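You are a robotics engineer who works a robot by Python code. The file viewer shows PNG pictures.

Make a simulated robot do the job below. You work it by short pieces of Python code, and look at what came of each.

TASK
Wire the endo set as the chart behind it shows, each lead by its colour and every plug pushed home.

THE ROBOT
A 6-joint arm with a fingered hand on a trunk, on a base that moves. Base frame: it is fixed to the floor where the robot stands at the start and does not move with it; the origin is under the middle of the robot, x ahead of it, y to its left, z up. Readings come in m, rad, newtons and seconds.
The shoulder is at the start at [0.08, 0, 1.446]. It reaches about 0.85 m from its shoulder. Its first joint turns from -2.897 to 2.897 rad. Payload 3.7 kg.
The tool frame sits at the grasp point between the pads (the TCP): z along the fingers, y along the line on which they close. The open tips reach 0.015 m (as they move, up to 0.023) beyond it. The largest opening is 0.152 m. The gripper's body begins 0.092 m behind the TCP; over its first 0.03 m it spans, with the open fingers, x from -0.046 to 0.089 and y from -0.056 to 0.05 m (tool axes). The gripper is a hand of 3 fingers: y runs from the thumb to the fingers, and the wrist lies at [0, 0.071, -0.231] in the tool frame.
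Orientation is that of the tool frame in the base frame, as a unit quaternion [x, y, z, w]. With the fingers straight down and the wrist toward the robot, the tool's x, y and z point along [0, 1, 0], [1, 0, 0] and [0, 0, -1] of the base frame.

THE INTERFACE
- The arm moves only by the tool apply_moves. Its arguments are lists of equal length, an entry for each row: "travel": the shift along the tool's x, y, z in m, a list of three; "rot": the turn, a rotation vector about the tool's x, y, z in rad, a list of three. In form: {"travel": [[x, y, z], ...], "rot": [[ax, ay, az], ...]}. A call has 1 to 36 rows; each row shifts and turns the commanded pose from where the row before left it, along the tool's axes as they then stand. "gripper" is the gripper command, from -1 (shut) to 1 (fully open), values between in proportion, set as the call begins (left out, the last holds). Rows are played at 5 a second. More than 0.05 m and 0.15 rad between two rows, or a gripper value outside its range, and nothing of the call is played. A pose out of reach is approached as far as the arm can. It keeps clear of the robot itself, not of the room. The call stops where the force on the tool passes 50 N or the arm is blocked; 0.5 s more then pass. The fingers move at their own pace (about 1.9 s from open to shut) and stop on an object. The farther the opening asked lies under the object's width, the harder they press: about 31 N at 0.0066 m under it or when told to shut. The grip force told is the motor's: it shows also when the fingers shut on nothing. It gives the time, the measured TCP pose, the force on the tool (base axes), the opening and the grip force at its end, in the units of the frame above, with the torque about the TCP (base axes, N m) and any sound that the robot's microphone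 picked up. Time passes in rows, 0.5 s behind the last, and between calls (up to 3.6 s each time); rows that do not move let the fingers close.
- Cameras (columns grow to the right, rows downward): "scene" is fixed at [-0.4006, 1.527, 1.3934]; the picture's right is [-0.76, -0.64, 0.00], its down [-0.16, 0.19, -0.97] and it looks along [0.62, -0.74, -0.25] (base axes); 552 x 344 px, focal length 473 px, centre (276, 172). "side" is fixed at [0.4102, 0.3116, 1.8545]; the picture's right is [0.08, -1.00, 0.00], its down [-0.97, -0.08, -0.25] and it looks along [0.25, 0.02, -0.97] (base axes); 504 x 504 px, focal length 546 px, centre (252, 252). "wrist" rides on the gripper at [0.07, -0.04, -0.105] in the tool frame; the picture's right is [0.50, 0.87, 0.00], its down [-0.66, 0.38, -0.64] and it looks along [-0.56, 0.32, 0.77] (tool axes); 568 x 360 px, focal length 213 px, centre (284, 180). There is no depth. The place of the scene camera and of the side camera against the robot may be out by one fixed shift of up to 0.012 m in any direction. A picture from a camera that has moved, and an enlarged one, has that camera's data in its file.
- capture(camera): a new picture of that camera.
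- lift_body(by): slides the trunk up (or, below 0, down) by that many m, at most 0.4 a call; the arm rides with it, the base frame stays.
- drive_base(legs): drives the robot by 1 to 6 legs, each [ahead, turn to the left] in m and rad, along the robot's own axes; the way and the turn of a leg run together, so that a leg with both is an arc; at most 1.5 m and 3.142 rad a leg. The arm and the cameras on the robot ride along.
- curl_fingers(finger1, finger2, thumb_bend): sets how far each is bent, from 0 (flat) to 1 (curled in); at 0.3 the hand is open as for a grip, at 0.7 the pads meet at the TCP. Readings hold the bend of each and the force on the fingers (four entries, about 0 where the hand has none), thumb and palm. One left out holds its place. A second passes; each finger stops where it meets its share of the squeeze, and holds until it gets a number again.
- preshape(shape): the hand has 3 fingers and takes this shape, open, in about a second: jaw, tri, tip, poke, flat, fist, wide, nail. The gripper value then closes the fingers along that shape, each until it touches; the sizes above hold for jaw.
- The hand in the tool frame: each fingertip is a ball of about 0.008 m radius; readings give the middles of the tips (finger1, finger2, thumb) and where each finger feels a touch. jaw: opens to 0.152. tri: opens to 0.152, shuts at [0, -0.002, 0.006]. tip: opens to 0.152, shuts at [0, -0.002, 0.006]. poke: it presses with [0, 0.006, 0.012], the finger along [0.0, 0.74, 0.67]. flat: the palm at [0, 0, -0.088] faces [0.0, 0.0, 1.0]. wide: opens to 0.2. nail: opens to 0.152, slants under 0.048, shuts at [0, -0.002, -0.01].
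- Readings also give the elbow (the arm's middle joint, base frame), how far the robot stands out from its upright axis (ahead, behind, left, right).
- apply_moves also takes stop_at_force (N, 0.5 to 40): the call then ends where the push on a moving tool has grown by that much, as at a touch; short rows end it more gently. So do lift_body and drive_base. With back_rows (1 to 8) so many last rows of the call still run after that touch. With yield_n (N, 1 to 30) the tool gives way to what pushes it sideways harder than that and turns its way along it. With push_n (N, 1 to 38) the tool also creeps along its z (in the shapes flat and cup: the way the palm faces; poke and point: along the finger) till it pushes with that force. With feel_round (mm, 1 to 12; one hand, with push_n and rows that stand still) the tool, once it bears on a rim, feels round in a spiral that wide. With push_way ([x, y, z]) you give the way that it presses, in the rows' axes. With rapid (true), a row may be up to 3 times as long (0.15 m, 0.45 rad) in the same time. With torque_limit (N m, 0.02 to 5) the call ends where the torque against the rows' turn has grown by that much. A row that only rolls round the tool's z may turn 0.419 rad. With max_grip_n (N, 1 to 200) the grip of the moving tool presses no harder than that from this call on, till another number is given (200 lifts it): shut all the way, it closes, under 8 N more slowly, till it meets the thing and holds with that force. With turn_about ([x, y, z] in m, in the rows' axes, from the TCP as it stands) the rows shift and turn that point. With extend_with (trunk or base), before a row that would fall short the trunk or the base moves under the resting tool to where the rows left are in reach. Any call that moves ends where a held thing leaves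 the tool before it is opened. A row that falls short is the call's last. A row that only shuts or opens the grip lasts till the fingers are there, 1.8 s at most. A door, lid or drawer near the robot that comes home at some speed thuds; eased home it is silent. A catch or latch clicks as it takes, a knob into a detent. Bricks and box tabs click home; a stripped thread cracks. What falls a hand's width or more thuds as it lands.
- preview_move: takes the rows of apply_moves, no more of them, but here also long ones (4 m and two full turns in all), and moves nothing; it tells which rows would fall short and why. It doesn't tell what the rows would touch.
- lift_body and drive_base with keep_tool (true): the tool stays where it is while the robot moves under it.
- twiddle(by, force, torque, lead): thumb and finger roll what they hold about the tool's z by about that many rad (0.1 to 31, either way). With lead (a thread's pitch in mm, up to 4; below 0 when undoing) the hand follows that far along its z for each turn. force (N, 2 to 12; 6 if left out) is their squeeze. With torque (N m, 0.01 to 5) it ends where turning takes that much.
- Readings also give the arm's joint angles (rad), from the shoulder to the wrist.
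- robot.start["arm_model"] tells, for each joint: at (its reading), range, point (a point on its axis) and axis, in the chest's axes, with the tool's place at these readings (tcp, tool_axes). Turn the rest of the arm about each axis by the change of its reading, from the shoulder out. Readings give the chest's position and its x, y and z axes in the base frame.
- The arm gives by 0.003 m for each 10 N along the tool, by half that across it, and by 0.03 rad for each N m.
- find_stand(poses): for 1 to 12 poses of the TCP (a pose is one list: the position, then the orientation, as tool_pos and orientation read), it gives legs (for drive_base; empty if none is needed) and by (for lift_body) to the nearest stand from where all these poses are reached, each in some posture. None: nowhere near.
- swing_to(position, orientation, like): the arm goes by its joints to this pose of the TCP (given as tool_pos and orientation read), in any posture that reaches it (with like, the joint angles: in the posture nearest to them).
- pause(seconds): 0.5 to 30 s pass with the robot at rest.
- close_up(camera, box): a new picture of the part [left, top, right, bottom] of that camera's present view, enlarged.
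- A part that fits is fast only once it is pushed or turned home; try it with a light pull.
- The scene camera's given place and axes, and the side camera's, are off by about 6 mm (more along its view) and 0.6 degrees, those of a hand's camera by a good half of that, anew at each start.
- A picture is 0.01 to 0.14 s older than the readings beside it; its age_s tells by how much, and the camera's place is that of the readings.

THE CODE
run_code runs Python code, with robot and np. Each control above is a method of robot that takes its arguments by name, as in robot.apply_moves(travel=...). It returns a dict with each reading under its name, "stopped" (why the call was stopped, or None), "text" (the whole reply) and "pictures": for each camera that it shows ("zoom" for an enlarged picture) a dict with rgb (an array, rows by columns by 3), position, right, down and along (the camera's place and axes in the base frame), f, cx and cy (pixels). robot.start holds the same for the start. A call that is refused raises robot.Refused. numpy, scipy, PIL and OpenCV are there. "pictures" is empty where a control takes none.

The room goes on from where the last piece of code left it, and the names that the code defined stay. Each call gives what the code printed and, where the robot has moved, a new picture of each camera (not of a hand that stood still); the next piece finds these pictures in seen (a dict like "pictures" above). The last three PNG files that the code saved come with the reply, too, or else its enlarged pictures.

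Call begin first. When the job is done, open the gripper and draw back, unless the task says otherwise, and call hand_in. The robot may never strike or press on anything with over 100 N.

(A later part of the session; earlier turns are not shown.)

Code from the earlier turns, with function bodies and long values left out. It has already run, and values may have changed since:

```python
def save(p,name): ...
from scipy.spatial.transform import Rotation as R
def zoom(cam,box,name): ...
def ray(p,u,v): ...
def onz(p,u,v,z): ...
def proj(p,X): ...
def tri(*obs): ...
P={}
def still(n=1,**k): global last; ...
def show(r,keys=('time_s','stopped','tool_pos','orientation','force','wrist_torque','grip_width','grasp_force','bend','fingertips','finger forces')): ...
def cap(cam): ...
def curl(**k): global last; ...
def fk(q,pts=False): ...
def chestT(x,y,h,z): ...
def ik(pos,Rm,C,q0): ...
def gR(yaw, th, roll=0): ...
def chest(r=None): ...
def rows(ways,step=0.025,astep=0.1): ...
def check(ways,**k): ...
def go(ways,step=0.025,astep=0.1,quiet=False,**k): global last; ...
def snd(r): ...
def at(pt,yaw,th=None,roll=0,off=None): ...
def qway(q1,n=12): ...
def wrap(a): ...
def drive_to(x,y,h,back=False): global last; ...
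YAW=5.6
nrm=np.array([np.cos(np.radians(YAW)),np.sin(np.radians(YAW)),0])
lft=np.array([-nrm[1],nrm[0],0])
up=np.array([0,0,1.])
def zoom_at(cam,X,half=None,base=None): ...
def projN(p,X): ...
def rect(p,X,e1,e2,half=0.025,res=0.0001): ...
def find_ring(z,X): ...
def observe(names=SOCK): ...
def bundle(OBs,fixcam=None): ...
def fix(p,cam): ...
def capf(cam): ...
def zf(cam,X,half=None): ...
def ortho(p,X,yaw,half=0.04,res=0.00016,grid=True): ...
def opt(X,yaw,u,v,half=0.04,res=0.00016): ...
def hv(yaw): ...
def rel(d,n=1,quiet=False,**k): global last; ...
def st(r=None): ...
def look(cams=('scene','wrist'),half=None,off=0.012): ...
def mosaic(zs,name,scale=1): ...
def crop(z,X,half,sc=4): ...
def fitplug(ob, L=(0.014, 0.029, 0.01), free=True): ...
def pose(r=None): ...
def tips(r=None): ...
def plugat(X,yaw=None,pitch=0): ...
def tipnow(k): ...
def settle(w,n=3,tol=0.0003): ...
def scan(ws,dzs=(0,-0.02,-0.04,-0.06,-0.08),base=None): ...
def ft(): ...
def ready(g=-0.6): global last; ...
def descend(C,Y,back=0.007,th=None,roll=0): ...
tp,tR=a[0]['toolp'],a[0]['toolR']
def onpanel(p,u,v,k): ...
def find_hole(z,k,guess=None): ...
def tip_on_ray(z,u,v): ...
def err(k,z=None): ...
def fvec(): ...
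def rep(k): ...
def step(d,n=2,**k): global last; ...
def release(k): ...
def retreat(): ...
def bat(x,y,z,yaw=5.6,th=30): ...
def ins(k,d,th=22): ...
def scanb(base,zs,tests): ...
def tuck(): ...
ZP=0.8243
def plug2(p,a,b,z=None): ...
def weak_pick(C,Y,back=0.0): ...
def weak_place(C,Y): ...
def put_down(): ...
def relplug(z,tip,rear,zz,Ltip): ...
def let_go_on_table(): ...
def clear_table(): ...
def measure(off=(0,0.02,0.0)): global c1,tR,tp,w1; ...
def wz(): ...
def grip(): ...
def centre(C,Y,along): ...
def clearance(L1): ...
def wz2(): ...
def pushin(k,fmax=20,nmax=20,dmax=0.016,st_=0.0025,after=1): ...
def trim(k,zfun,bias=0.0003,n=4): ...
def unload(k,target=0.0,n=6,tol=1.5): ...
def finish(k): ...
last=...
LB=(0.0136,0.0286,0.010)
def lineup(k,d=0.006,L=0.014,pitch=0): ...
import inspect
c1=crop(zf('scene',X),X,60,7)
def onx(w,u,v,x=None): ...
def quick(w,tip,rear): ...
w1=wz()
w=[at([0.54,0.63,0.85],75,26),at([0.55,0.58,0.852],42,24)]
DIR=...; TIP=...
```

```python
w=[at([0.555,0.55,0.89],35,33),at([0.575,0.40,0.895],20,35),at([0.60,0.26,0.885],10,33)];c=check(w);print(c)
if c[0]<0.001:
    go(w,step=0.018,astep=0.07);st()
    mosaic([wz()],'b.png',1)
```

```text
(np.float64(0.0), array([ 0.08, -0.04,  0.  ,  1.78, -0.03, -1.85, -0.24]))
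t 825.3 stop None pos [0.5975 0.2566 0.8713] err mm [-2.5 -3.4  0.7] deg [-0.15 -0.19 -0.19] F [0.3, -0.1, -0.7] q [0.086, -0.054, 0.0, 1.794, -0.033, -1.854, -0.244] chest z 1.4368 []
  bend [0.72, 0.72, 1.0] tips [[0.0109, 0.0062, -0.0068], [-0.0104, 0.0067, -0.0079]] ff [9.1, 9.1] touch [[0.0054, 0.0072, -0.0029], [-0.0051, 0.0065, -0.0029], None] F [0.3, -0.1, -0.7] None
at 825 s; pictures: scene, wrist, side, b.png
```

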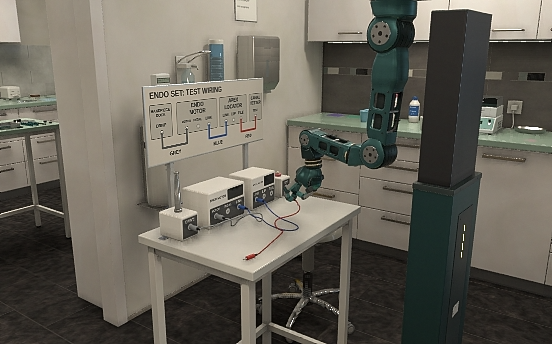

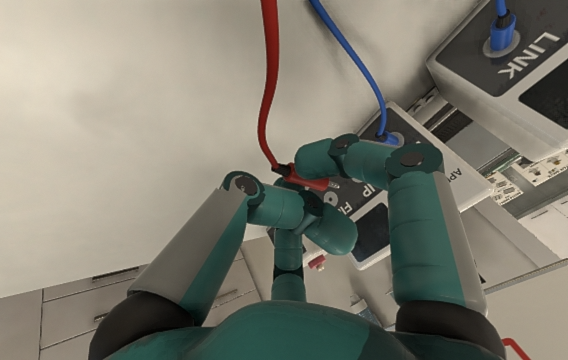

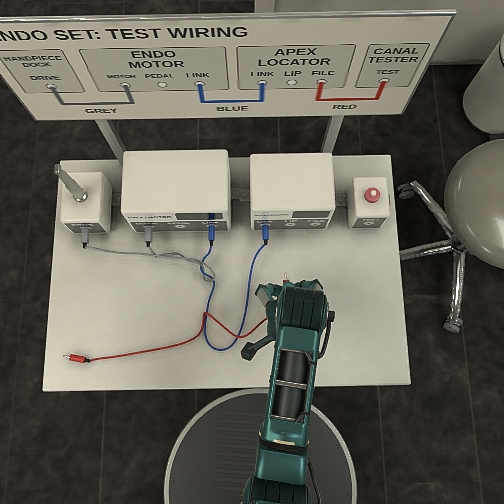

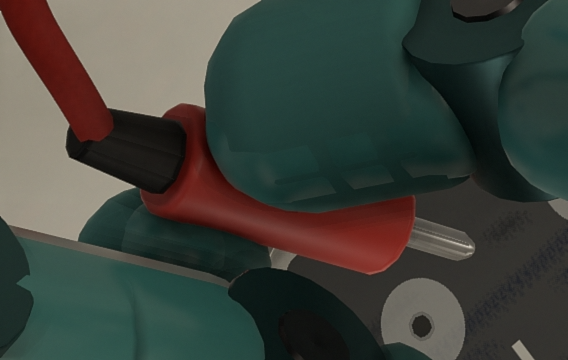

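```python
w=[at([0.63,0.17,0.878],YAW,30),at([0.67,0.108,0.866],YAW,22)];c=check(w);print(c)
if c[0]<0.001:
    go(w,step=0.009,astep=0.05,stop_at_force=4);st()
    if not last['stopped']:
        last=robot.lift_body(by=-0.037,keep_tool=True);print(last['stopped'],last['chest position'],last['tool_pos'],last['joint angles']);still(2);st()
    mosaic([wz()],'b.png',1)
```

```text
(np.float64(0.0), array([ 0.4 ,  0.41,  0.  ,  1.13, -0.15, -1.81, -0.5 ]))
t 832.5 stop None pos [0.6666 0.1095 0.8531] err mm [-0.7  1.7  1.2] deg [ 0.21 -0.03 -0.06] F [0.7, 0.6, -0.3] q [0.4, 0.4, 0.0, 1.143, -0.145, -1.824, -0.496] chest z 1.4368 []
  bend [0.72, 0.72, 1.0] tips [[0.0109, 0.0062, -0.0068], [-0.0104, 0.0067, -0.0079]] ff [9.0, 9.2] touch [[0.0056, 0.0071, -0.0033], [-0.0049, 0.0069, -0.0034], None] F [0.7, 0.6, -0.3] None
None [0.17, 0.2639, 1.4011] [0.6678, 0.1105, 0.8541] [0.398, 0.389, 0.0, 1.297, -0.152, -1.965, -0.517]
  bend [0.72, 0.72, 1.0] tips [[0.0109, 0.0062, -0.0068], [-0.0104, 0.0067, -0.0079]] ff [9.0, 9.0] touch [[0.0049, 0.0073, -0.0029], [-0.0042, 0.0075, -0.0031], None] F [0.28, -0.23, -0.16] None
at 834 s; pictures: scene, wrist, side, b.png
```

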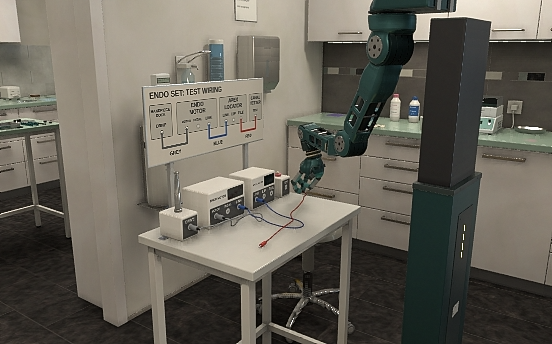

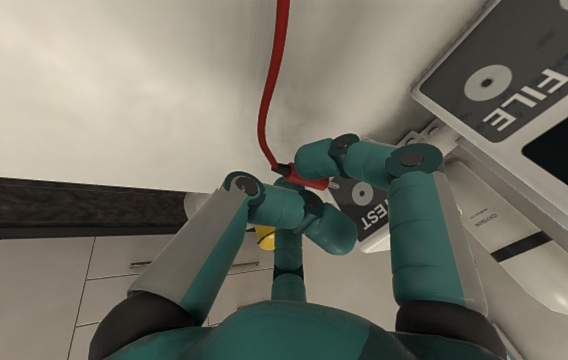

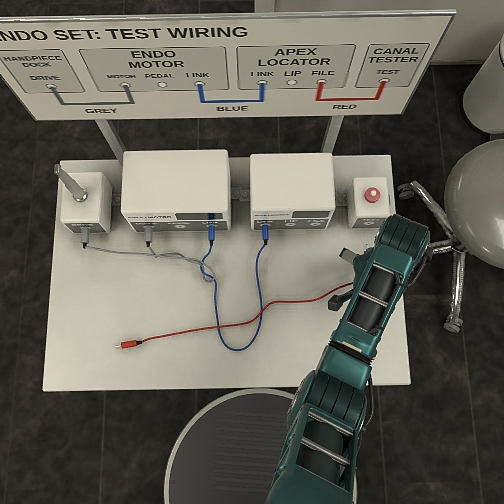

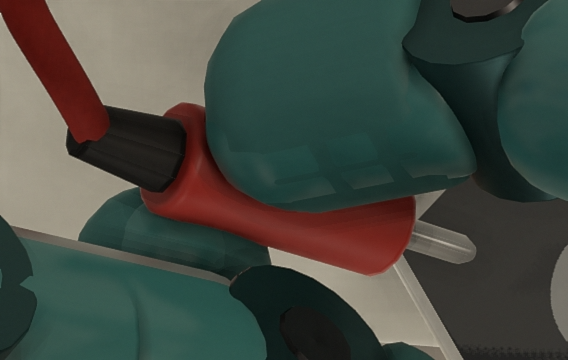

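```python
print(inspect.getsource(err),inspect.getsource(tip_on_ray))
K='TEST';TIP0,DIR0=TIP.copy(),DIR.copy();RX=(TIP0-DIR0*0.052)[0]
def upd(w,tip,rear):
    global TIP,DIR
    a=onx(w,*tip,x=TIP0[0]);b=onx(w,*rear,x=RX);d=a-b;TIP=a;DIR=d/np.linalg.norm(d)
    print('TIP',TIP.round(4),'len',round(np.linalg.norm(d),4),'theta_level',round(np.degrees(np.arctan2(d[2],d[1])),1))
upd(w1,(943/2,488/2),(167/2,275/2))
w2=wz();upd(w2,(475,254),(84,134));clearance(0.0136)
w=[plugat(P[K]-nrm*0.025,pitch=3),plugat(P[K]-nrm*0.007,pitch=3),plugat(P[K]+nrm*0.014,pitch=3),plugat(P[K]+nrm*0.022,pitch=3)]
for x in w: print(check([x]))
```

```text
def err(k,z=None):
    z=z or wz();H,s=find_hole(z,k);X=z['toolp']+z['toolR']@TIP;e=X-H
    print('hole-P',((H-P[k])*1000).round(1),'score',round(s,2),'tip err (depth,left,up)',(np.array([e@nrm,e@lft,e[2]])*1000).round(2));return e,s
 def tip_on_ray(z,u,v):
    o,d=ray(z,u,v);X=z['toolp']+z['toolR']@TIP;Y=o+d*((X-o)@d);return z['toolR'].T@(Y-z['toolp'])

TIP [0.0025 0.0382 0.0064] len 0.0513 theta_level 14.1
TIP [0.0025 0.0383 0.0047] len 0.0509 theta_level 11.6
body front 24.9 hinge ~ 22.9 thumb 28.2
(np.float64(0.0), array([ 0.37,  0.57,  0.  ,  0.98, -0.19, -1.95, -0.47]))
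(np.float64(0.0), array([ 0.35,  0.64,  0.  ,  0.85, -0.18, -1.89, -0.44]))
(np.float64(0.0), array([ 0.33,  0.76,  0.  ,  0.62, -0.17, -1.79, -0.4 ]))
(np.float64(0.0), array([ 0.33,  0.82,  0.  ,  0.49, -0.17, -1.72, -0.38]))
at 834 s; pictures: 1958_zoom.png
```

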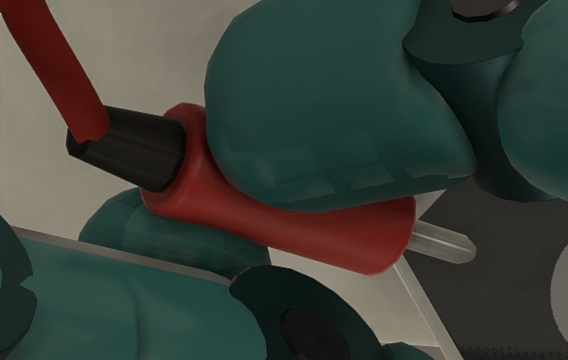

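```python
ok=lineup(K,0.007,pitch=2);print(ok)
w3=wz();mosaic([w3],'b.png',2);err(K,w3)
```

```text
(np.float64(0.0), array([ 0.32,  0.87,  0.  ,  0.39, -0.17, -1.69, -0.37]))
t 835.6 stop None pos [0.6876 0.1027 0.8523] err mm [ 1.8 -0.1 -0.3] deg [-0.16 -0.19  0.03] F [-0.2, -0.4, 0.0] q [0.361, 0.578, 0.0, 0.97, -0.202, -1.962, -0.463] chest z 1.4005 []
  bend [0.72, 0.72, 1.0] tips [[0.0109, 0.0062, -0.0068], [-0.0104, 0.0067, -0.0079]] ff [8.9, 9.0] touch [[0.0055, 0.0072, -0.0022], [-0.0048, 0.0066, -0.0029], None] F [-0.2, -0.4, 0.0] None
t 836.9 stop None pos [0.7018 0.1036 0.8547] err mm [-1.9 -1.   2.1] deg [-0.27 -0.14  0.03] F [0.4, 0.8, 0.2] q [0.347, 0.641, 0.0, 0.86, -0.194, -1.918, -0.438] chest z 1.4005 []
(array([-9.1264, -0.743 ,  2.3052]), array([0.0632, 2.1581]))
True
hole-P [ 0.1 -1.4 -0.4] score 0.95 tip err (depth,left,up) [-9.13  0.66  2.7 ]
at 837 s; pictures: scene, wrist, side, b.png
```

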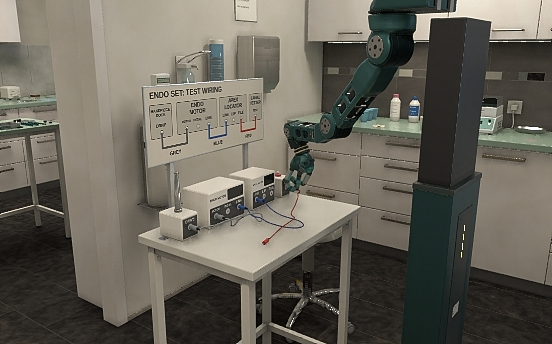

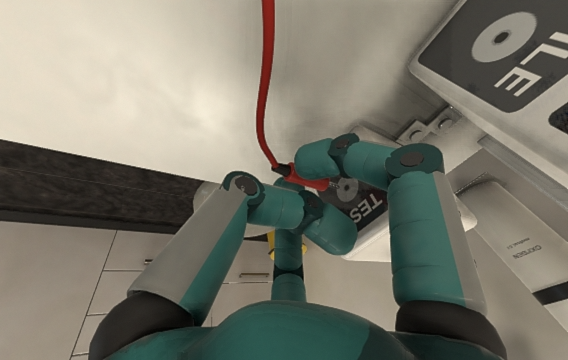

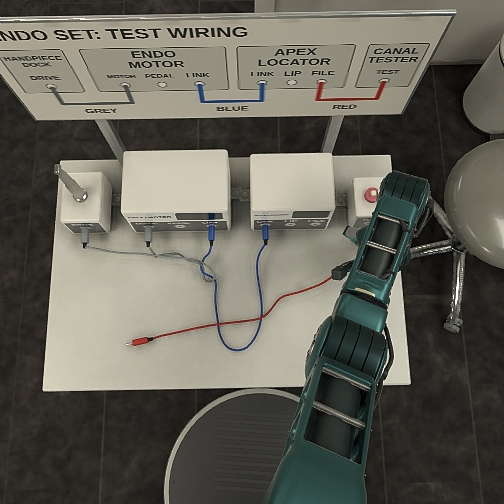

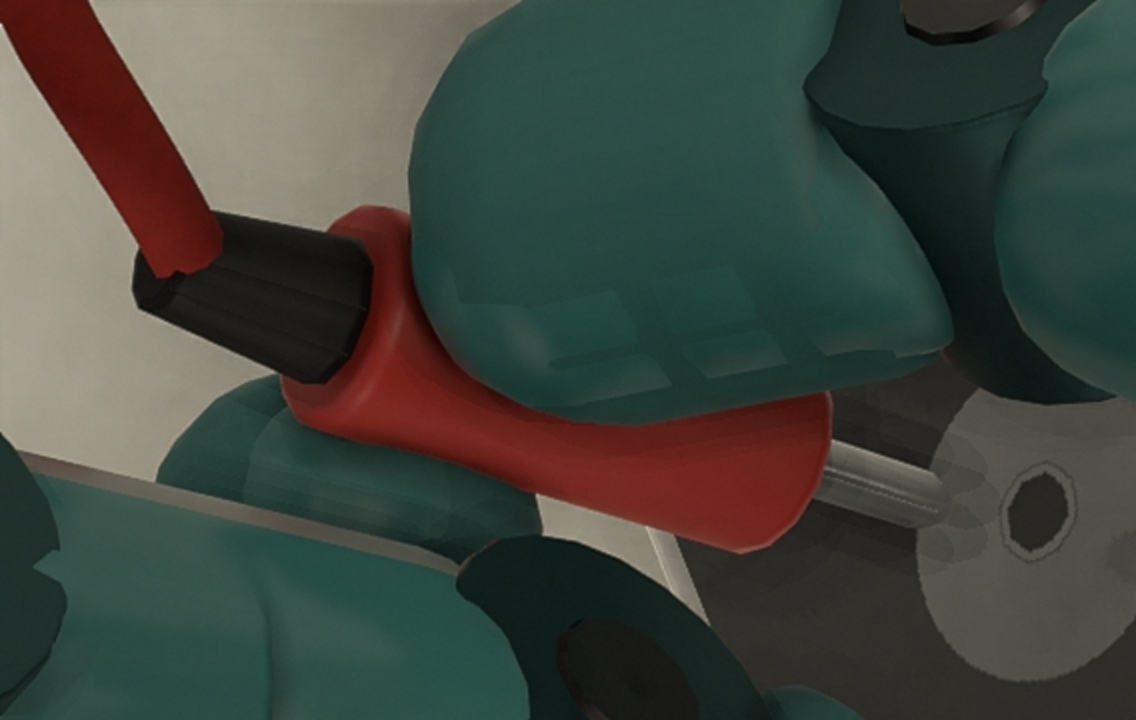

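```python
upd(w3,(475,254),(84,133))
print(trim(K,wz,n=5))
w3=wz();mosaic([w3],'b.png',2)
X=P[K]-nrm*0.012;c1=crop(zf('scene',X),X,60,7);mosaic([c1],'a.png')
p,M=pose();print('tip px',proj(c1,p+M@TIP),'hole px',proj(c1,P[K]),'rear',proj(c1,p+M@(TIP-DIR*0.052)))
```

```text
TIP [0.0025 0.0383 0.0047] len 0.0508 theta_level 11.4
hole-P [ 0.1 -1.4 -0.4] score 0.95 tip err (depth,left,up) [-9.12  0.66  2.69]
hole-P [ 0.   0.  -0.2] score 0.95 tip err (depth,left,up) [-7.99 -0.59  0.31]
True
tip px [386.0952 412.7862] hole px [313.2085 401.968 ] rear [845.7743 522.4774]
at 838 s; pictures: scene, wrist, side, b.png, a.png
```

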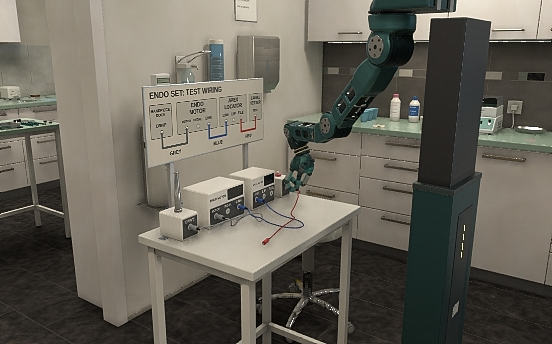

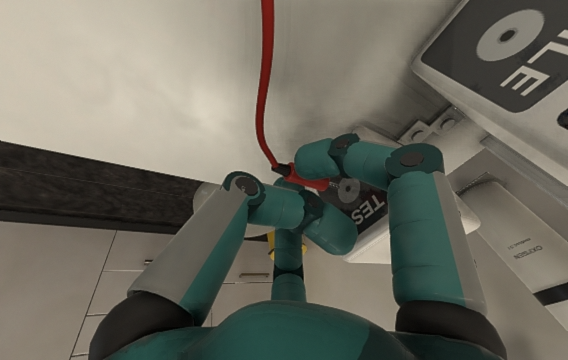

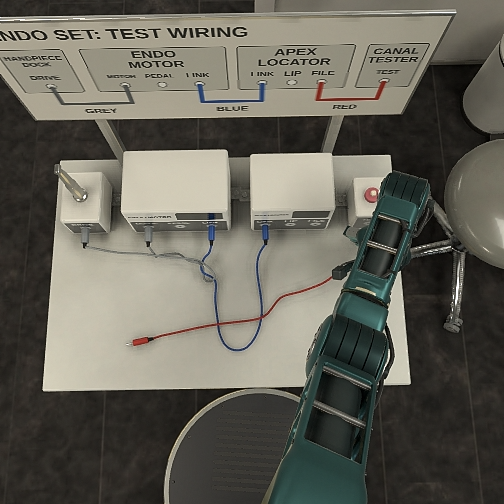

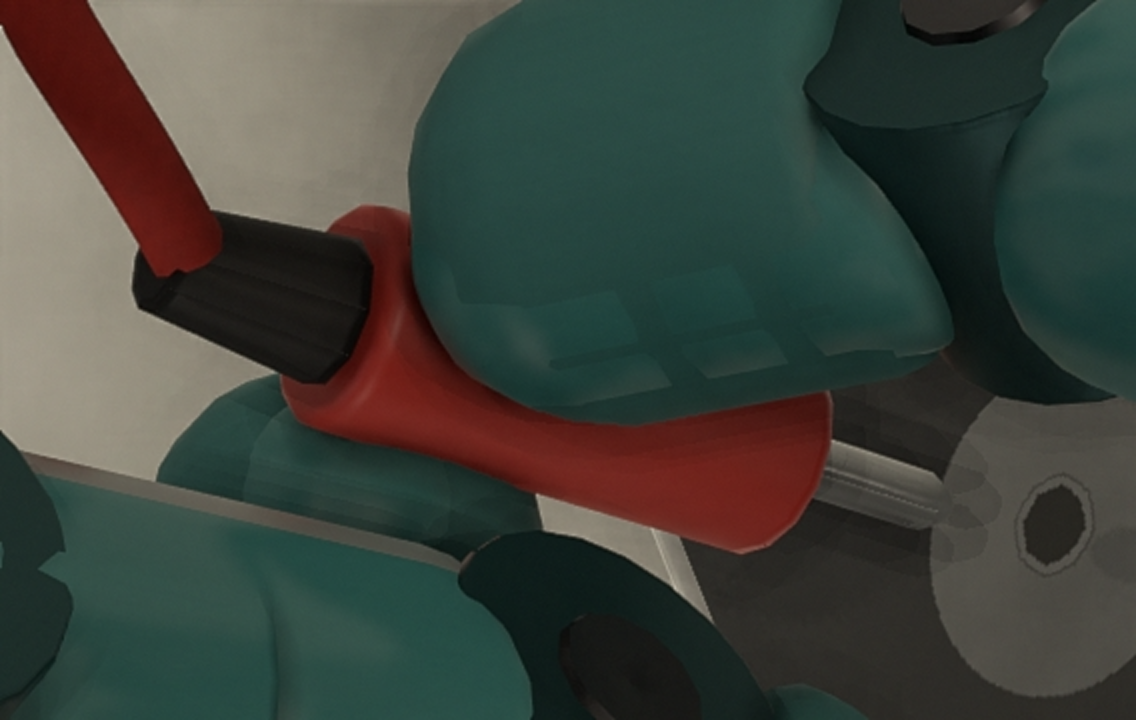

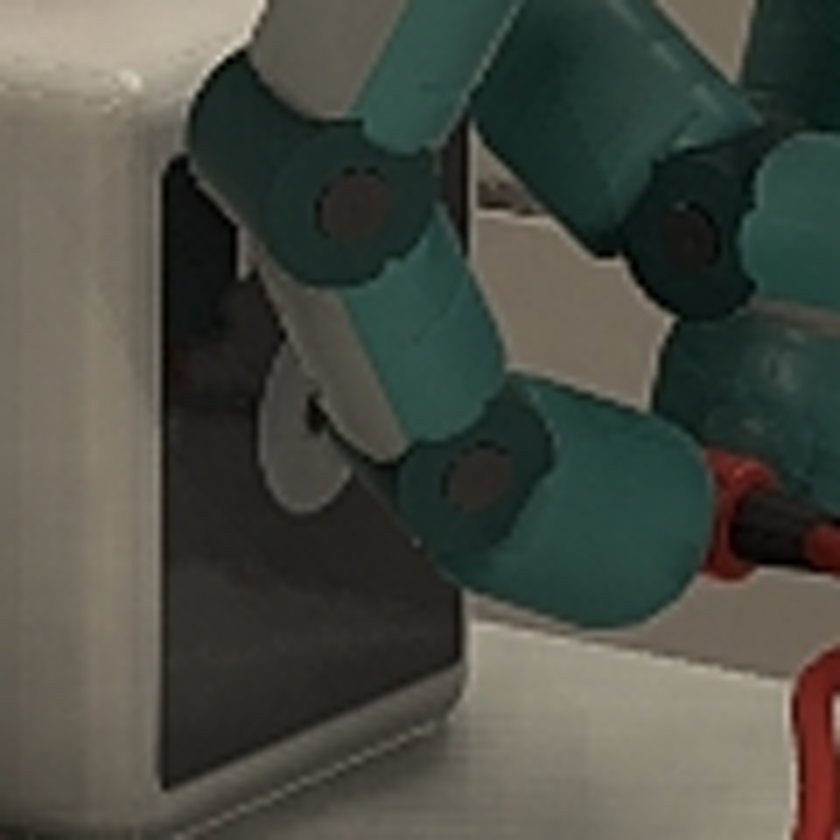

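```python
rel(nrm*0.005,n=5,stop_at_force=3);still(2);rep(K)
w3=wz();err(K,w3)
if not last['stopped'] and abs(fvec()[0])<1:
    rel(nrm*0.008,n=8,stop_at_force=3.5);still(2);rep(K);st()
mosaic([w3,wz()],'b.png',1)
```

```text
t 839.6 None [0.7076, 0.1048, 0.8521] F [-0.1, -0.1, -0.1] ff [8.9, 8.9] []
t 840.1 tip [-2.6 -0.6  0.1] F [-0.4 -0.  -0.1] ff [8.9, 9.0, 0.0] None []
hole-P [ 0.1 -0.5 -0.4] score 0.89 tip err (depth,left,up) [-2.62 -0.09  0.45]
t 842.0 None [0.7128, 0.1061, 0.8537] F [-2.3, -1.0, -0.3] ff [9.7, 9.6] []
t 842.5 tip [ 2.2 -0.3 -0.2] F [-2.9  0.5 -0.5] ff [9.7, 9.6, 0.1] None []
  bend [0.72, 0.72, 1.0] tips [[0.0109, 0.0062, -0.0068], [-0.0104, 0.0067, -0.0079]] ff [9.7, 9.6] touch [[0.0046, 0.0072, -0.0026], [-0.0056, 0.0072, -0.0022], None] F [-2.93, 0.18, -0.53] None
at 843 s; pictures: scene, wrist, side, b.png
```

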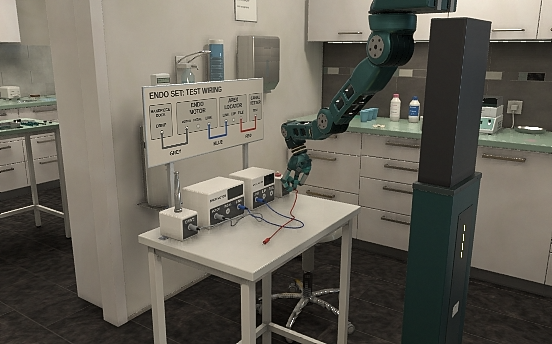

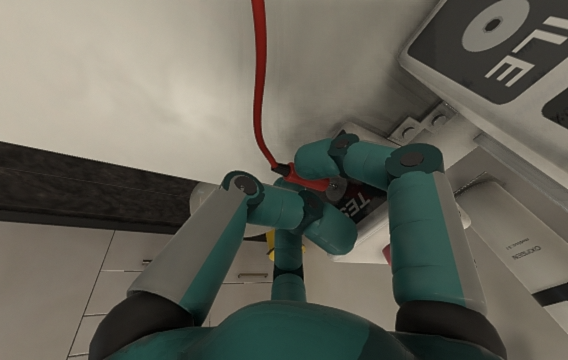

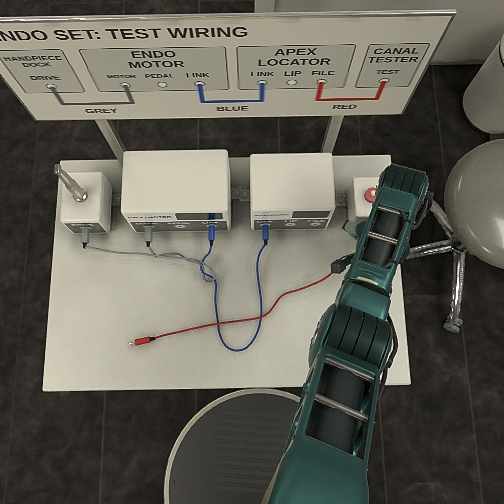

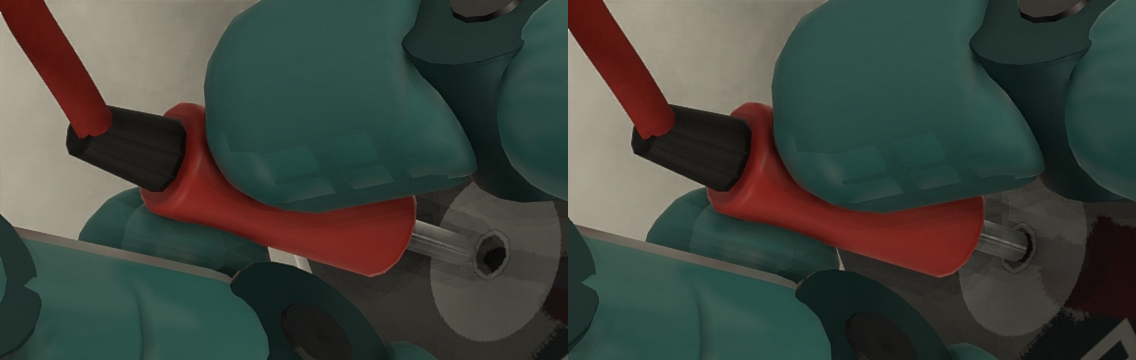

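```python
s=pushin(K,fmax=6,nmax=3,dmax=0.0065,st_=0.002)
wa=wz()
def lean(deg,C0=None):
    global TIP,DIR
    T_=np.array(last['fingertips']);C0=np.array([0,T_[:2,1].mean(),T_[:2,2].mean()+0.004]) if C0 is None else C0
    p,M=pose();X=p+M@C0;M2=R.from_rotvec(-lft*np.radians(deg)).as_matrix()@M;p2=X-M2@C0
    w=[(p2,M2)];c=check(w)
    if c[0]>0.001: print('ik',c);return False
    tw,dw=p+M@TIP,M@DIR
    go(w,step=0.002,astep=0.012,stop_at_force=6);still(2)
    TIP=M2.T@(tw-p2);DIR=M2.T@dw
    rep(K);st();return True
if not s and fvec()[0]>-7:
    lean(6)
mosaic([wa,wz()],'b.png',1)
```

```text
t 843.4 tip [2.7 0.9 0.2] F [-5.1  0.3 -0.3] ff [10.6, 10.2, 0.0] None []
t 844.4 tip [ 5.5 -0.1  1.3] F [-4.8  0.7 -0.1] ff [11.0, 9.8, 0.0] None []
t 845.2 tip [ 8.1 -0.9 -0.3] F [-7.   1.3  0.3] ff [11.9, 10.4, 0.0] None []
  bend [0.72, 0.72, 1.0] tips [[0.0109, 0.0062, -0.0068], [-0.0116, 0.0056, -0.0075]] ff [11.9, 10.4] touch [[0.0049, 0.0073, -0.0027], [-0.0051, 0.0067, -0.0043], None] F [-7.11, 0.58, 0.31] None
at 845 s; pictures: scene, wrist, side, b.png
```

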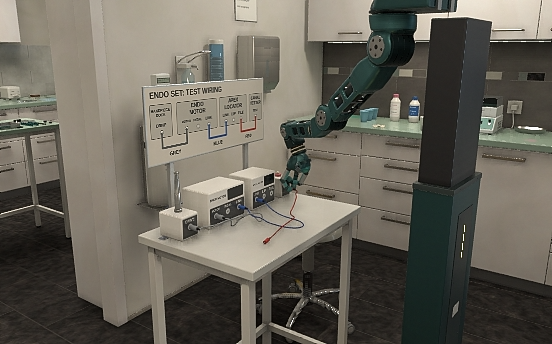

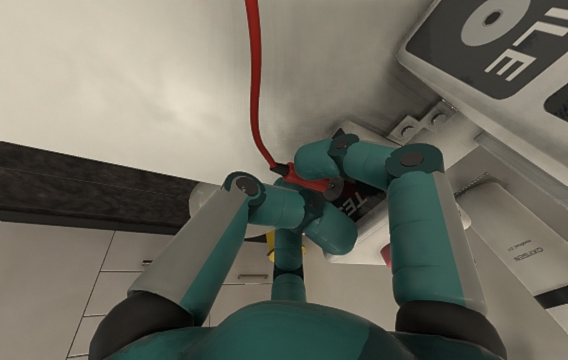

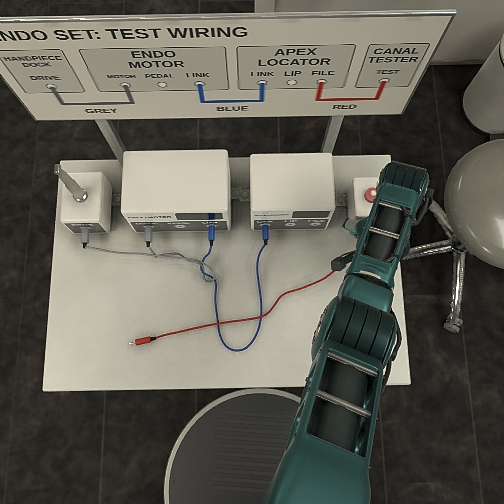

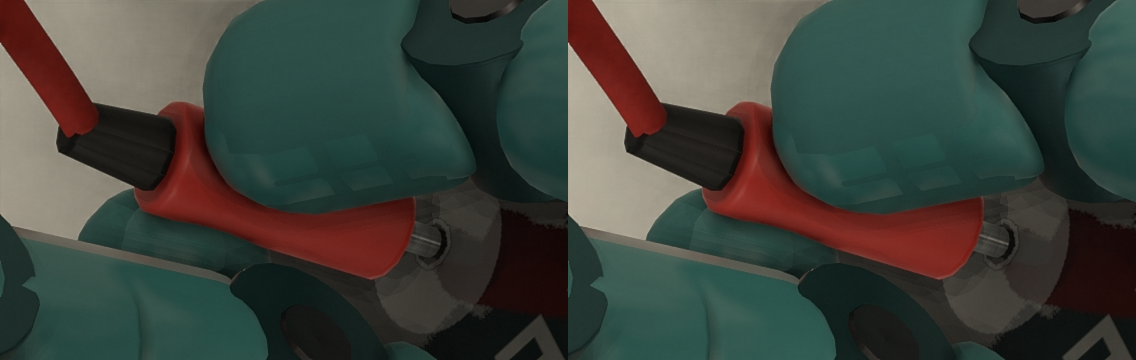

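```python
unload(K,-3,3,1.2)
wa=wz();lean(6)
mosaic([wa,wz()],'b.png',1)
```

```text
t 846.3 tip [7.  0.8 0.1] F [-6.1  0.3  0.6] ff [10.7, 11.0, 0.1] None []
t 847.3 tip [ 6.3 -1.5 -0.8] F [-6.1  1.   0.3] ff [12.1, 10.9, 0.0] None []
t 848.2 tip [ 6.3 -1.5 -0.9] F [-4.6 -0.   0.6] ff [11.4, 11.0, 0.1] None []
t 850.3 stop None pos [0.7179 0.1054 0.8533] err mm [0.3 0.8 2. ] deg [ 0.37  0.05 -0.2 ] F [-3.0, 0.3, 0.8] q [0.358, 0.613, 0.0, 0.908, -0.147, -1.848, -0.435] chest z 1.4001 []
t 850.7 tip [ 6.8 -0.9  1.2] F [-2.9  1.  -0.4] ff [12.6, 11.6, 0.1] None []
  bend [0.72, 0.72, 1.0] tips [[0.0109, 0.0062, -0.0068], [-0.0116, 0.0056, -0.0075]] ff [12.6, 11.6] touch [[0.0051, 0.0071, -0.0029], [-0.0053, 0.0071, -0.0033], None] F [-3.02, 0.67, -0.45] None
at 851 s; pictures: scene, wrist, side, b.png
```

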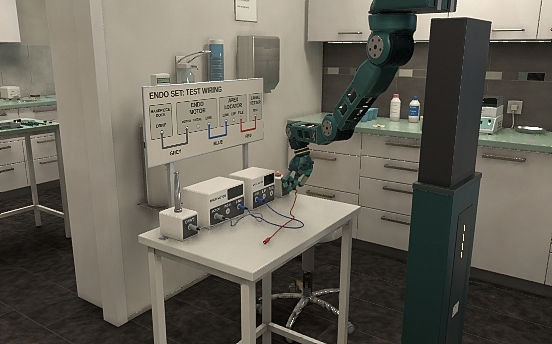

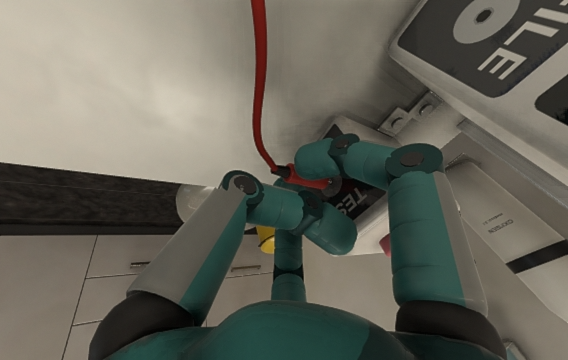

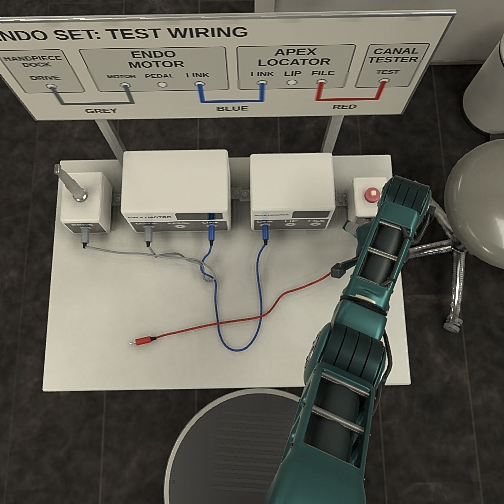

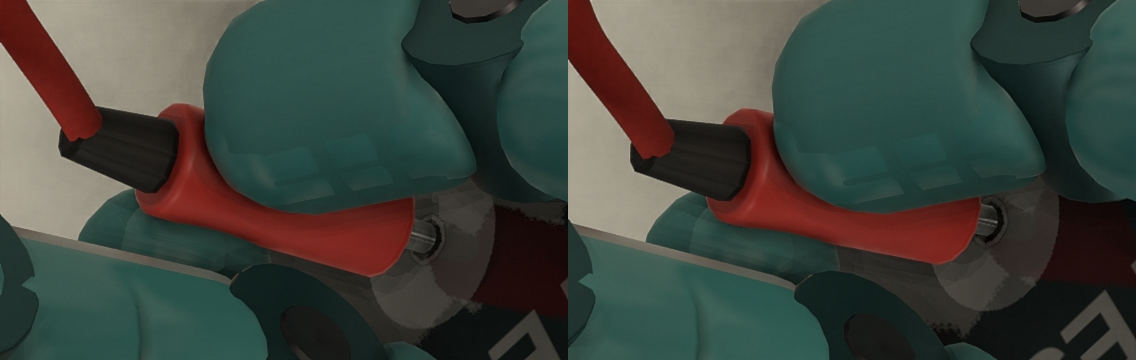

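```python
s=pushin(K,fmax=21,nmax=9,dmax=0.0165,st_=0.0022);print(s)
mosaic([wz()],'b.png',2)
```

```text
t 851.6 tip [ 6.5  0.6 -0. ] F [-6.2  0.3 -0.4] ff [13.3, 12.6, 0.1] None []
t 852.6 tip [ 6.9  0.8 -0.5] F [-8.8  0.4  1. ] ff [13.9, 13.4, 0.0] None []
t 853.5 tip [ 7.9 -0.   0.5] F [-11.7  -0.1   0.1] ff [15.0, 15.0, 0.0] None []
t 854.4 tip [ 9.6  0.9 -0.8] F [-13.8   0.3   0.1] ff [16.1, 15.8, 0.1] None []
t 855.3 tip [11.2  2.   0.8] F [-13.3  -0.2  -0.6] ff [15.8, 16.0, 0.0] None []
t 856.2 tip [14.7  0.8  1.3] F [-11.7   0.4   0.4] ff [15.8, 15.1, 0.0] None ['heard: snap']
t 857.1 tip [14.7  0.3 -0.3] F [-14.3   0.1   0.3] ff [16.7, 16.5, 0.1] None []
  bend [0.72, 0.72, 1.0] tips [[0.0109, 0.0062, -0.0068], [-0.0116, 0.0056, -0.0075]] ff [16.7, 16.5] touch [[0.0051, 0.0072, -0.0029], [-0.0047, 0.0068, -0.0029], None] F [-14.19, -1.34, 0.32] None
True
at 857 s; pictures: scene, wrist, side, b.png
```

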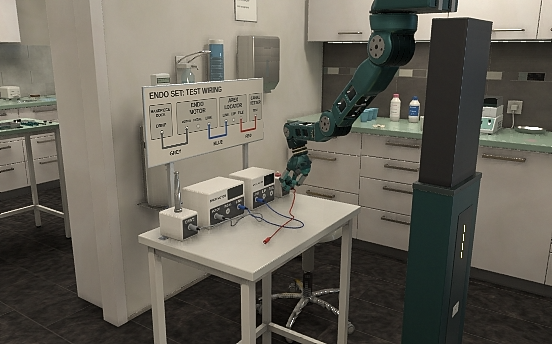

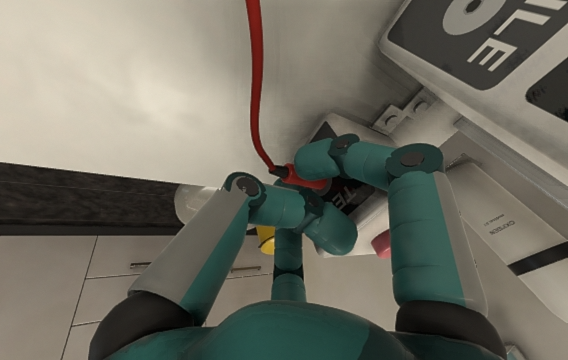

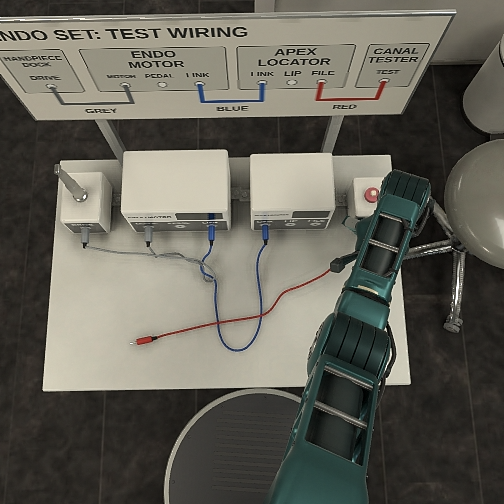

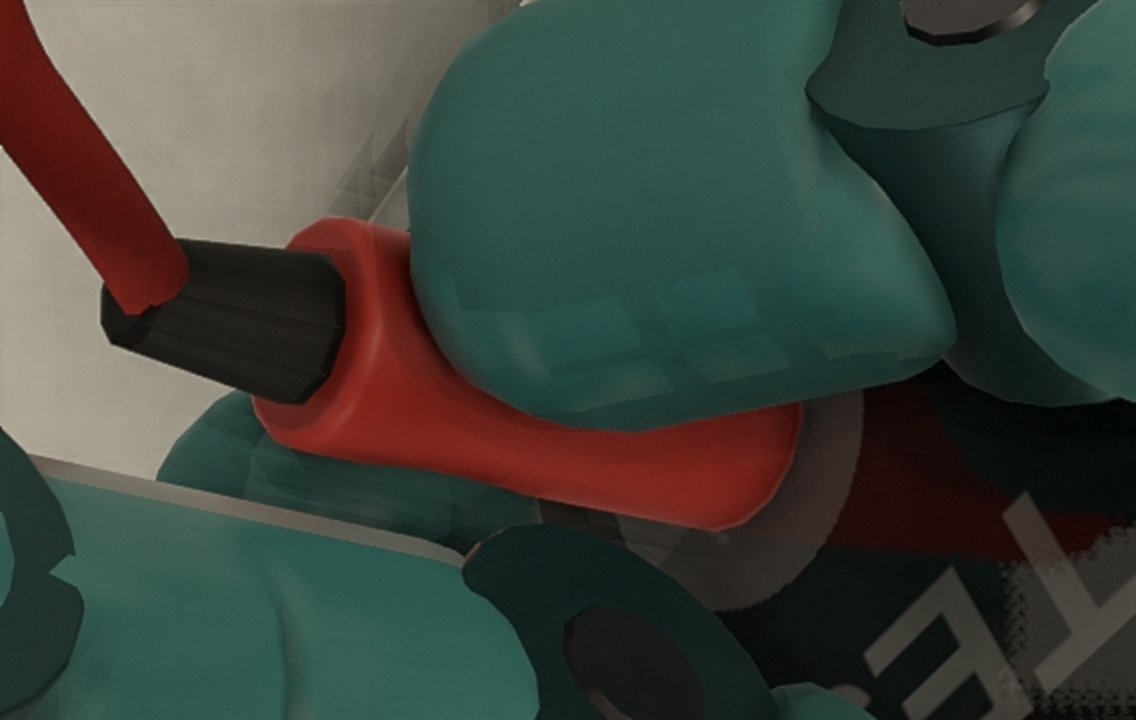

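```python
p,M=pose();print(check([(p-nrm*0.016+up*0.035,M)]))
ok=finish(K);print(ok)
if ok:
    w=[at([0.68,0.11,0.91],YAW,36)];print(check(w))
    go(w,step=0.012,stop_at_force=5);still(2)
    X=P[K]-nrm*0.015
    mosaic([crop(zf('scene',X),X,60,6)],'a.png');mosaic([zf('wrist',X)],'b.png',2)
```

```text
(np.float64(0.0007), array([ 0.36,  0.58,  0.  ,  1.09, -0.16, -2.01, -0.46]))
t 858.0 tip [15.   0.5  1.5] F [-9.2  0.4 -0.6] ff [15.3, 15.0, 0.0] None []
t 858.9 tip [14.9  0.6  1.8] F [-6.5  0.1 -0.3] ff [13.9, 14.1, 0.1] None []
t 859.8 tip [13.2  0.4  2. ] F [-2.2 -0.5  0.3] ff [11.4, 12.7, 0.0] None []
t 860.7 tip [13.   0.4  2. ] F [-1.4 -0.2 -0.4] ff [11.1, 11.5, 0.0] None []
pull
t 861.6 tip [13.   0.4  2.1] F [-0.1  0.4 -0. ] ff [11.0, 11.0, 0.1] None []
t 862.5 tip [13.   0.1  1. ] F [ 2.3 -0.1  0.2] ff [9.6, 10.0, 0.0] None []
t 863.4 tip [12.7  0.2  1.4] F [ 2.9 -0.2 -0.3] ff [9.1, 9.7, 0.1] None []
relax
t 864.3 tip [12.5  0.6  1.6] F [ 3.   0.4 -0.8] ff [9.5, 9.4, 0.0] None []
t 865.2 tip [12.5  0.6  1.4] F [3.5 0.1 0.1] ff [8.8, 9.3, 0.1] None []
t 866.4 tip [13.2  0.   1.3] F [ 1.  -2.4  0.7] ff [8.4, 10.9, 0.1] None []
  bend [0.67, 0.67, 1.0] tips [[0.018, 0.0099, -0.0032], [-0.0186, 0.0107, -0.0026]] ff [0.0, 0.0] touch None F [-0.33, -1.22, 0.76] None
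  bend [0.63, 0.62, 0.99] tips [[0.023, 0.013, -0.0004], [-0.0231, 0.0127, -0.0011]] ff [0.0, 0.0] touch None F [0.09, 0.19, 0.02] None
  bend [0.61, 0.6, 1.0] tips [[0.0249, 0.016, 0.0011], [-0.0255, 0.0156, 0.0009]] ff [0.0, 0.0] touch None F [0.0, -0.8, -0.3] None
  bend [0.58, 0.58, 1.0] tips [[0.028, 0.0156, 0.0023], [-0.0275, 0.0158, 0.003]] ff [0.1, 0.0] touch None F [0.5, 0.7, -0.5] None
  bend [0.56, 0.56, 1.0] tips [[0.0304, 0.0185, 0.0056], [-0.0312, 0.0188, 0.0047]] ff [0.0, 0.1] touch None F [-0.3, -0.2, -1.5] None
t 873.4 None [0.7098, 0.1059, 0.8857] F [0.6, -0.3, 0.1] ff [0.1, 0.0] ['out of reach, approached as far as the arm can: row 5 (row 5: joint 5 at its end (1 is at the shoulder); short by 0.004 m and 0.0 rad)']
  bend [0.55, 0.55, 1.0] tips [[0.0322, 0.0182, 0.0061], [-0.0325, 0.019, 0.0063]] ff [0.1, 0.0] touch None F [0.6, -0.3, 0.1] None
True
(np.float64(0.0), array([ 0.45,  0.27,  0.  ,  1.59, -0.04, -1.92, -0.54]))
t 875.0 stop None pos [0.68   0.1095 0.8948] err mm [-0.8 -0.5 -0.9] deg [-0.33 -0.3   0.41] F [0.1, 0.2, -0.2] q [0.454, 0.269, 0.0, 1.592, -0.042, -1.911, -0.55] chest z 1.4001 []
at 876 s; pictures: scene, wrist, side, a.png, b.png
```

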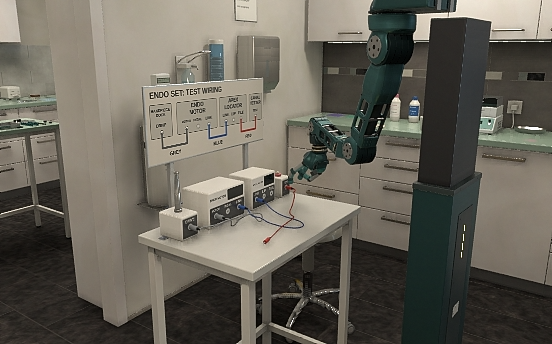

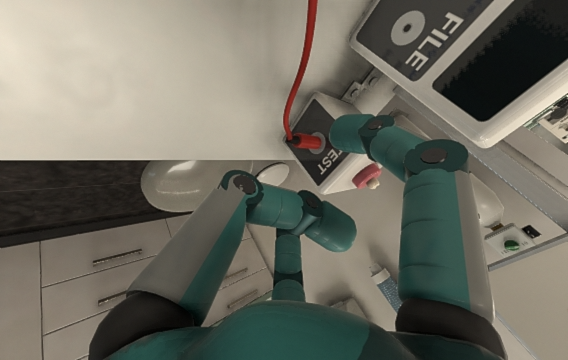

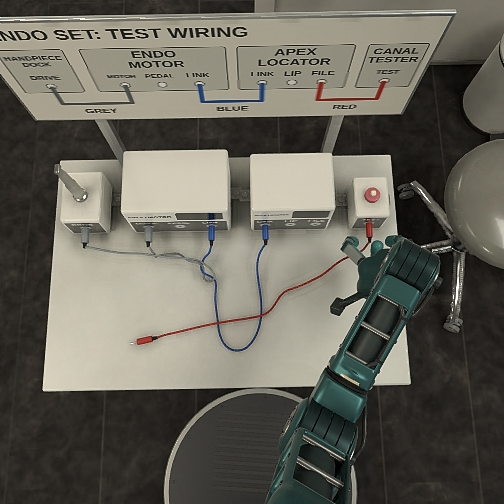

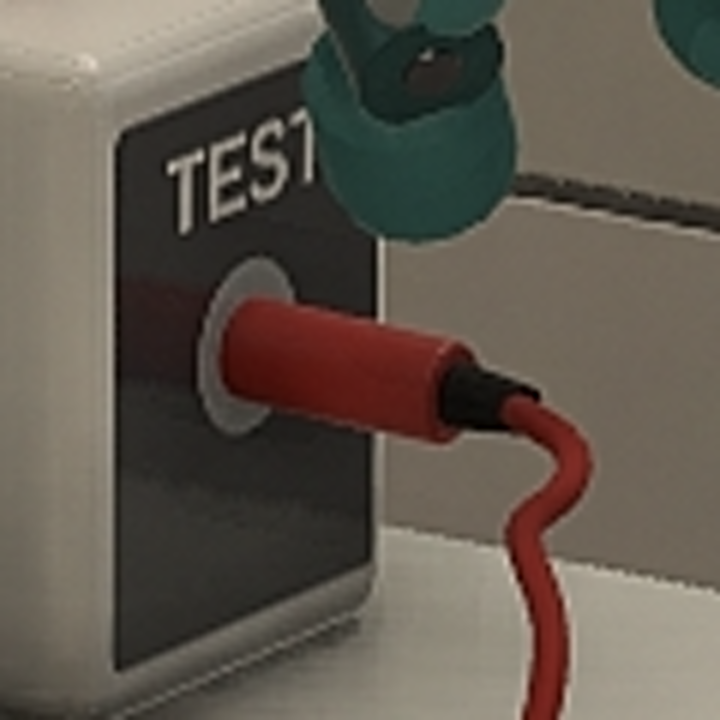

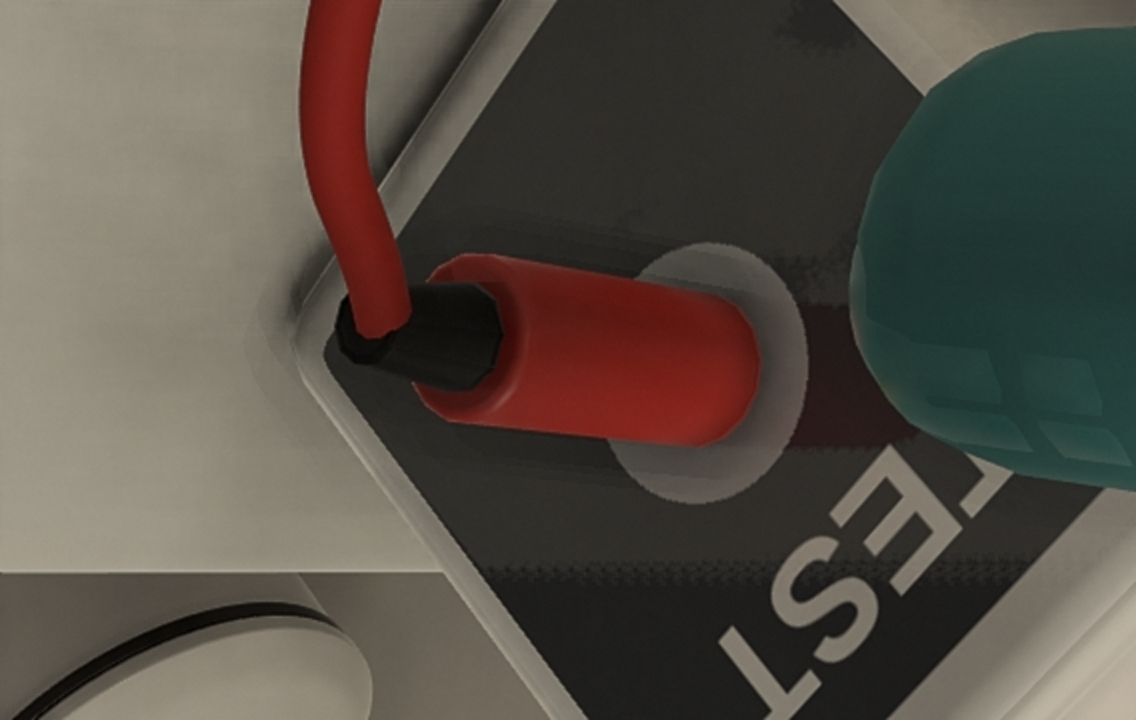

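```python
w=[at([0.63,0.16,0.915],YAW,41)];print(check(w));go(w)
last=robot.lift_body(by=0.036,keep_tool=True);print(last['stopped'],last['chest position'],last['tool_pos'])
p=capf('side');a=onz(p,133,344,ZP);b=onz(p,156,338,ZP);C=onz(p,143,341,ZP);Y=np.degrees(np.arctan2(*(a-b)[1::-1]));print(a,b,C,Y)
w=[at([0.59,0.30,0.91],30,40),at([0.54,0.44,0.91],70,38),at(C+[0,0,0.075],Y,33)];c=check(w);print(c)
if c[0]<0.001:
    go(w)
    ready()
    w=[at(C+[0,0,0.048],Y,26)];print(check(w));go(w,step=0.012);still(2)
    mosaic([ortho(zf('wrist',C,70),C,Y,0.045,0.0001)],'a.png')
```

```text
(np.float64(0.0), array([ 0.4 ,  0.04,  0.  ,  1.9 ,  0.01, -1.92, -0.48]))
t 876.9 stop None pos [0.6351 0.1614 0.9019] err mm [3.1 1.2 1.1] deg [-0.19  0.24 -0.32] F [0.2, 0.5, 0.2] q [0.389, 0.045, 0.0, 1.894, 0.002, -1.923, -0.461] chest z 1.4001 []
None [0.1723, 0.2635, 1.4355] [0.634, 0.1609, 0.9012]
[0.4889 0.5359 0.8243] [0.5033 0.4947 0.8243] [0.4959 0.5181 0.8243] 109.16726869002775
(np.float64(0.0), array([-0.6 ,  0.08,  0.  ,  1.69, -0.12, -1.81, -1.31]))
t 882.6 stop None pos [0.4951 0.5199 0.8867] err mm [-0.8  1.8  1.8] deg [-0.02 -0.32  0.22] F [-0.4, 0.3, 0.0] q [-0.602, 0.077, 0.0, 1.703, -0.122, -1.81, -1.314] chest z 1.4353 []
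888.0 [0.68, 0.68, 1.0] [[0.0201, 0.0112, -0.0102], [-0.0197, 0.0123, -0.0104]] [0.1, 0.0]
(np.float64(0.0), array([-0.68,  0.11,  0.  ,  1.58, -0.23, -1.77, -1.24]))
t 889.1 stop None pos [0.4963 0.5181 0.8584] err mm [-0.1  1.7  0.3] deg [0.14 0.14 0.24] F [-0.1, 0.4, 0.3] q [-0.675, 0.106, 0.0, 1.583, -0.23, -1.77, -1.25] chest z 1.4353 []
at 890 s; pictures: scene, wrist, side, a.png
```

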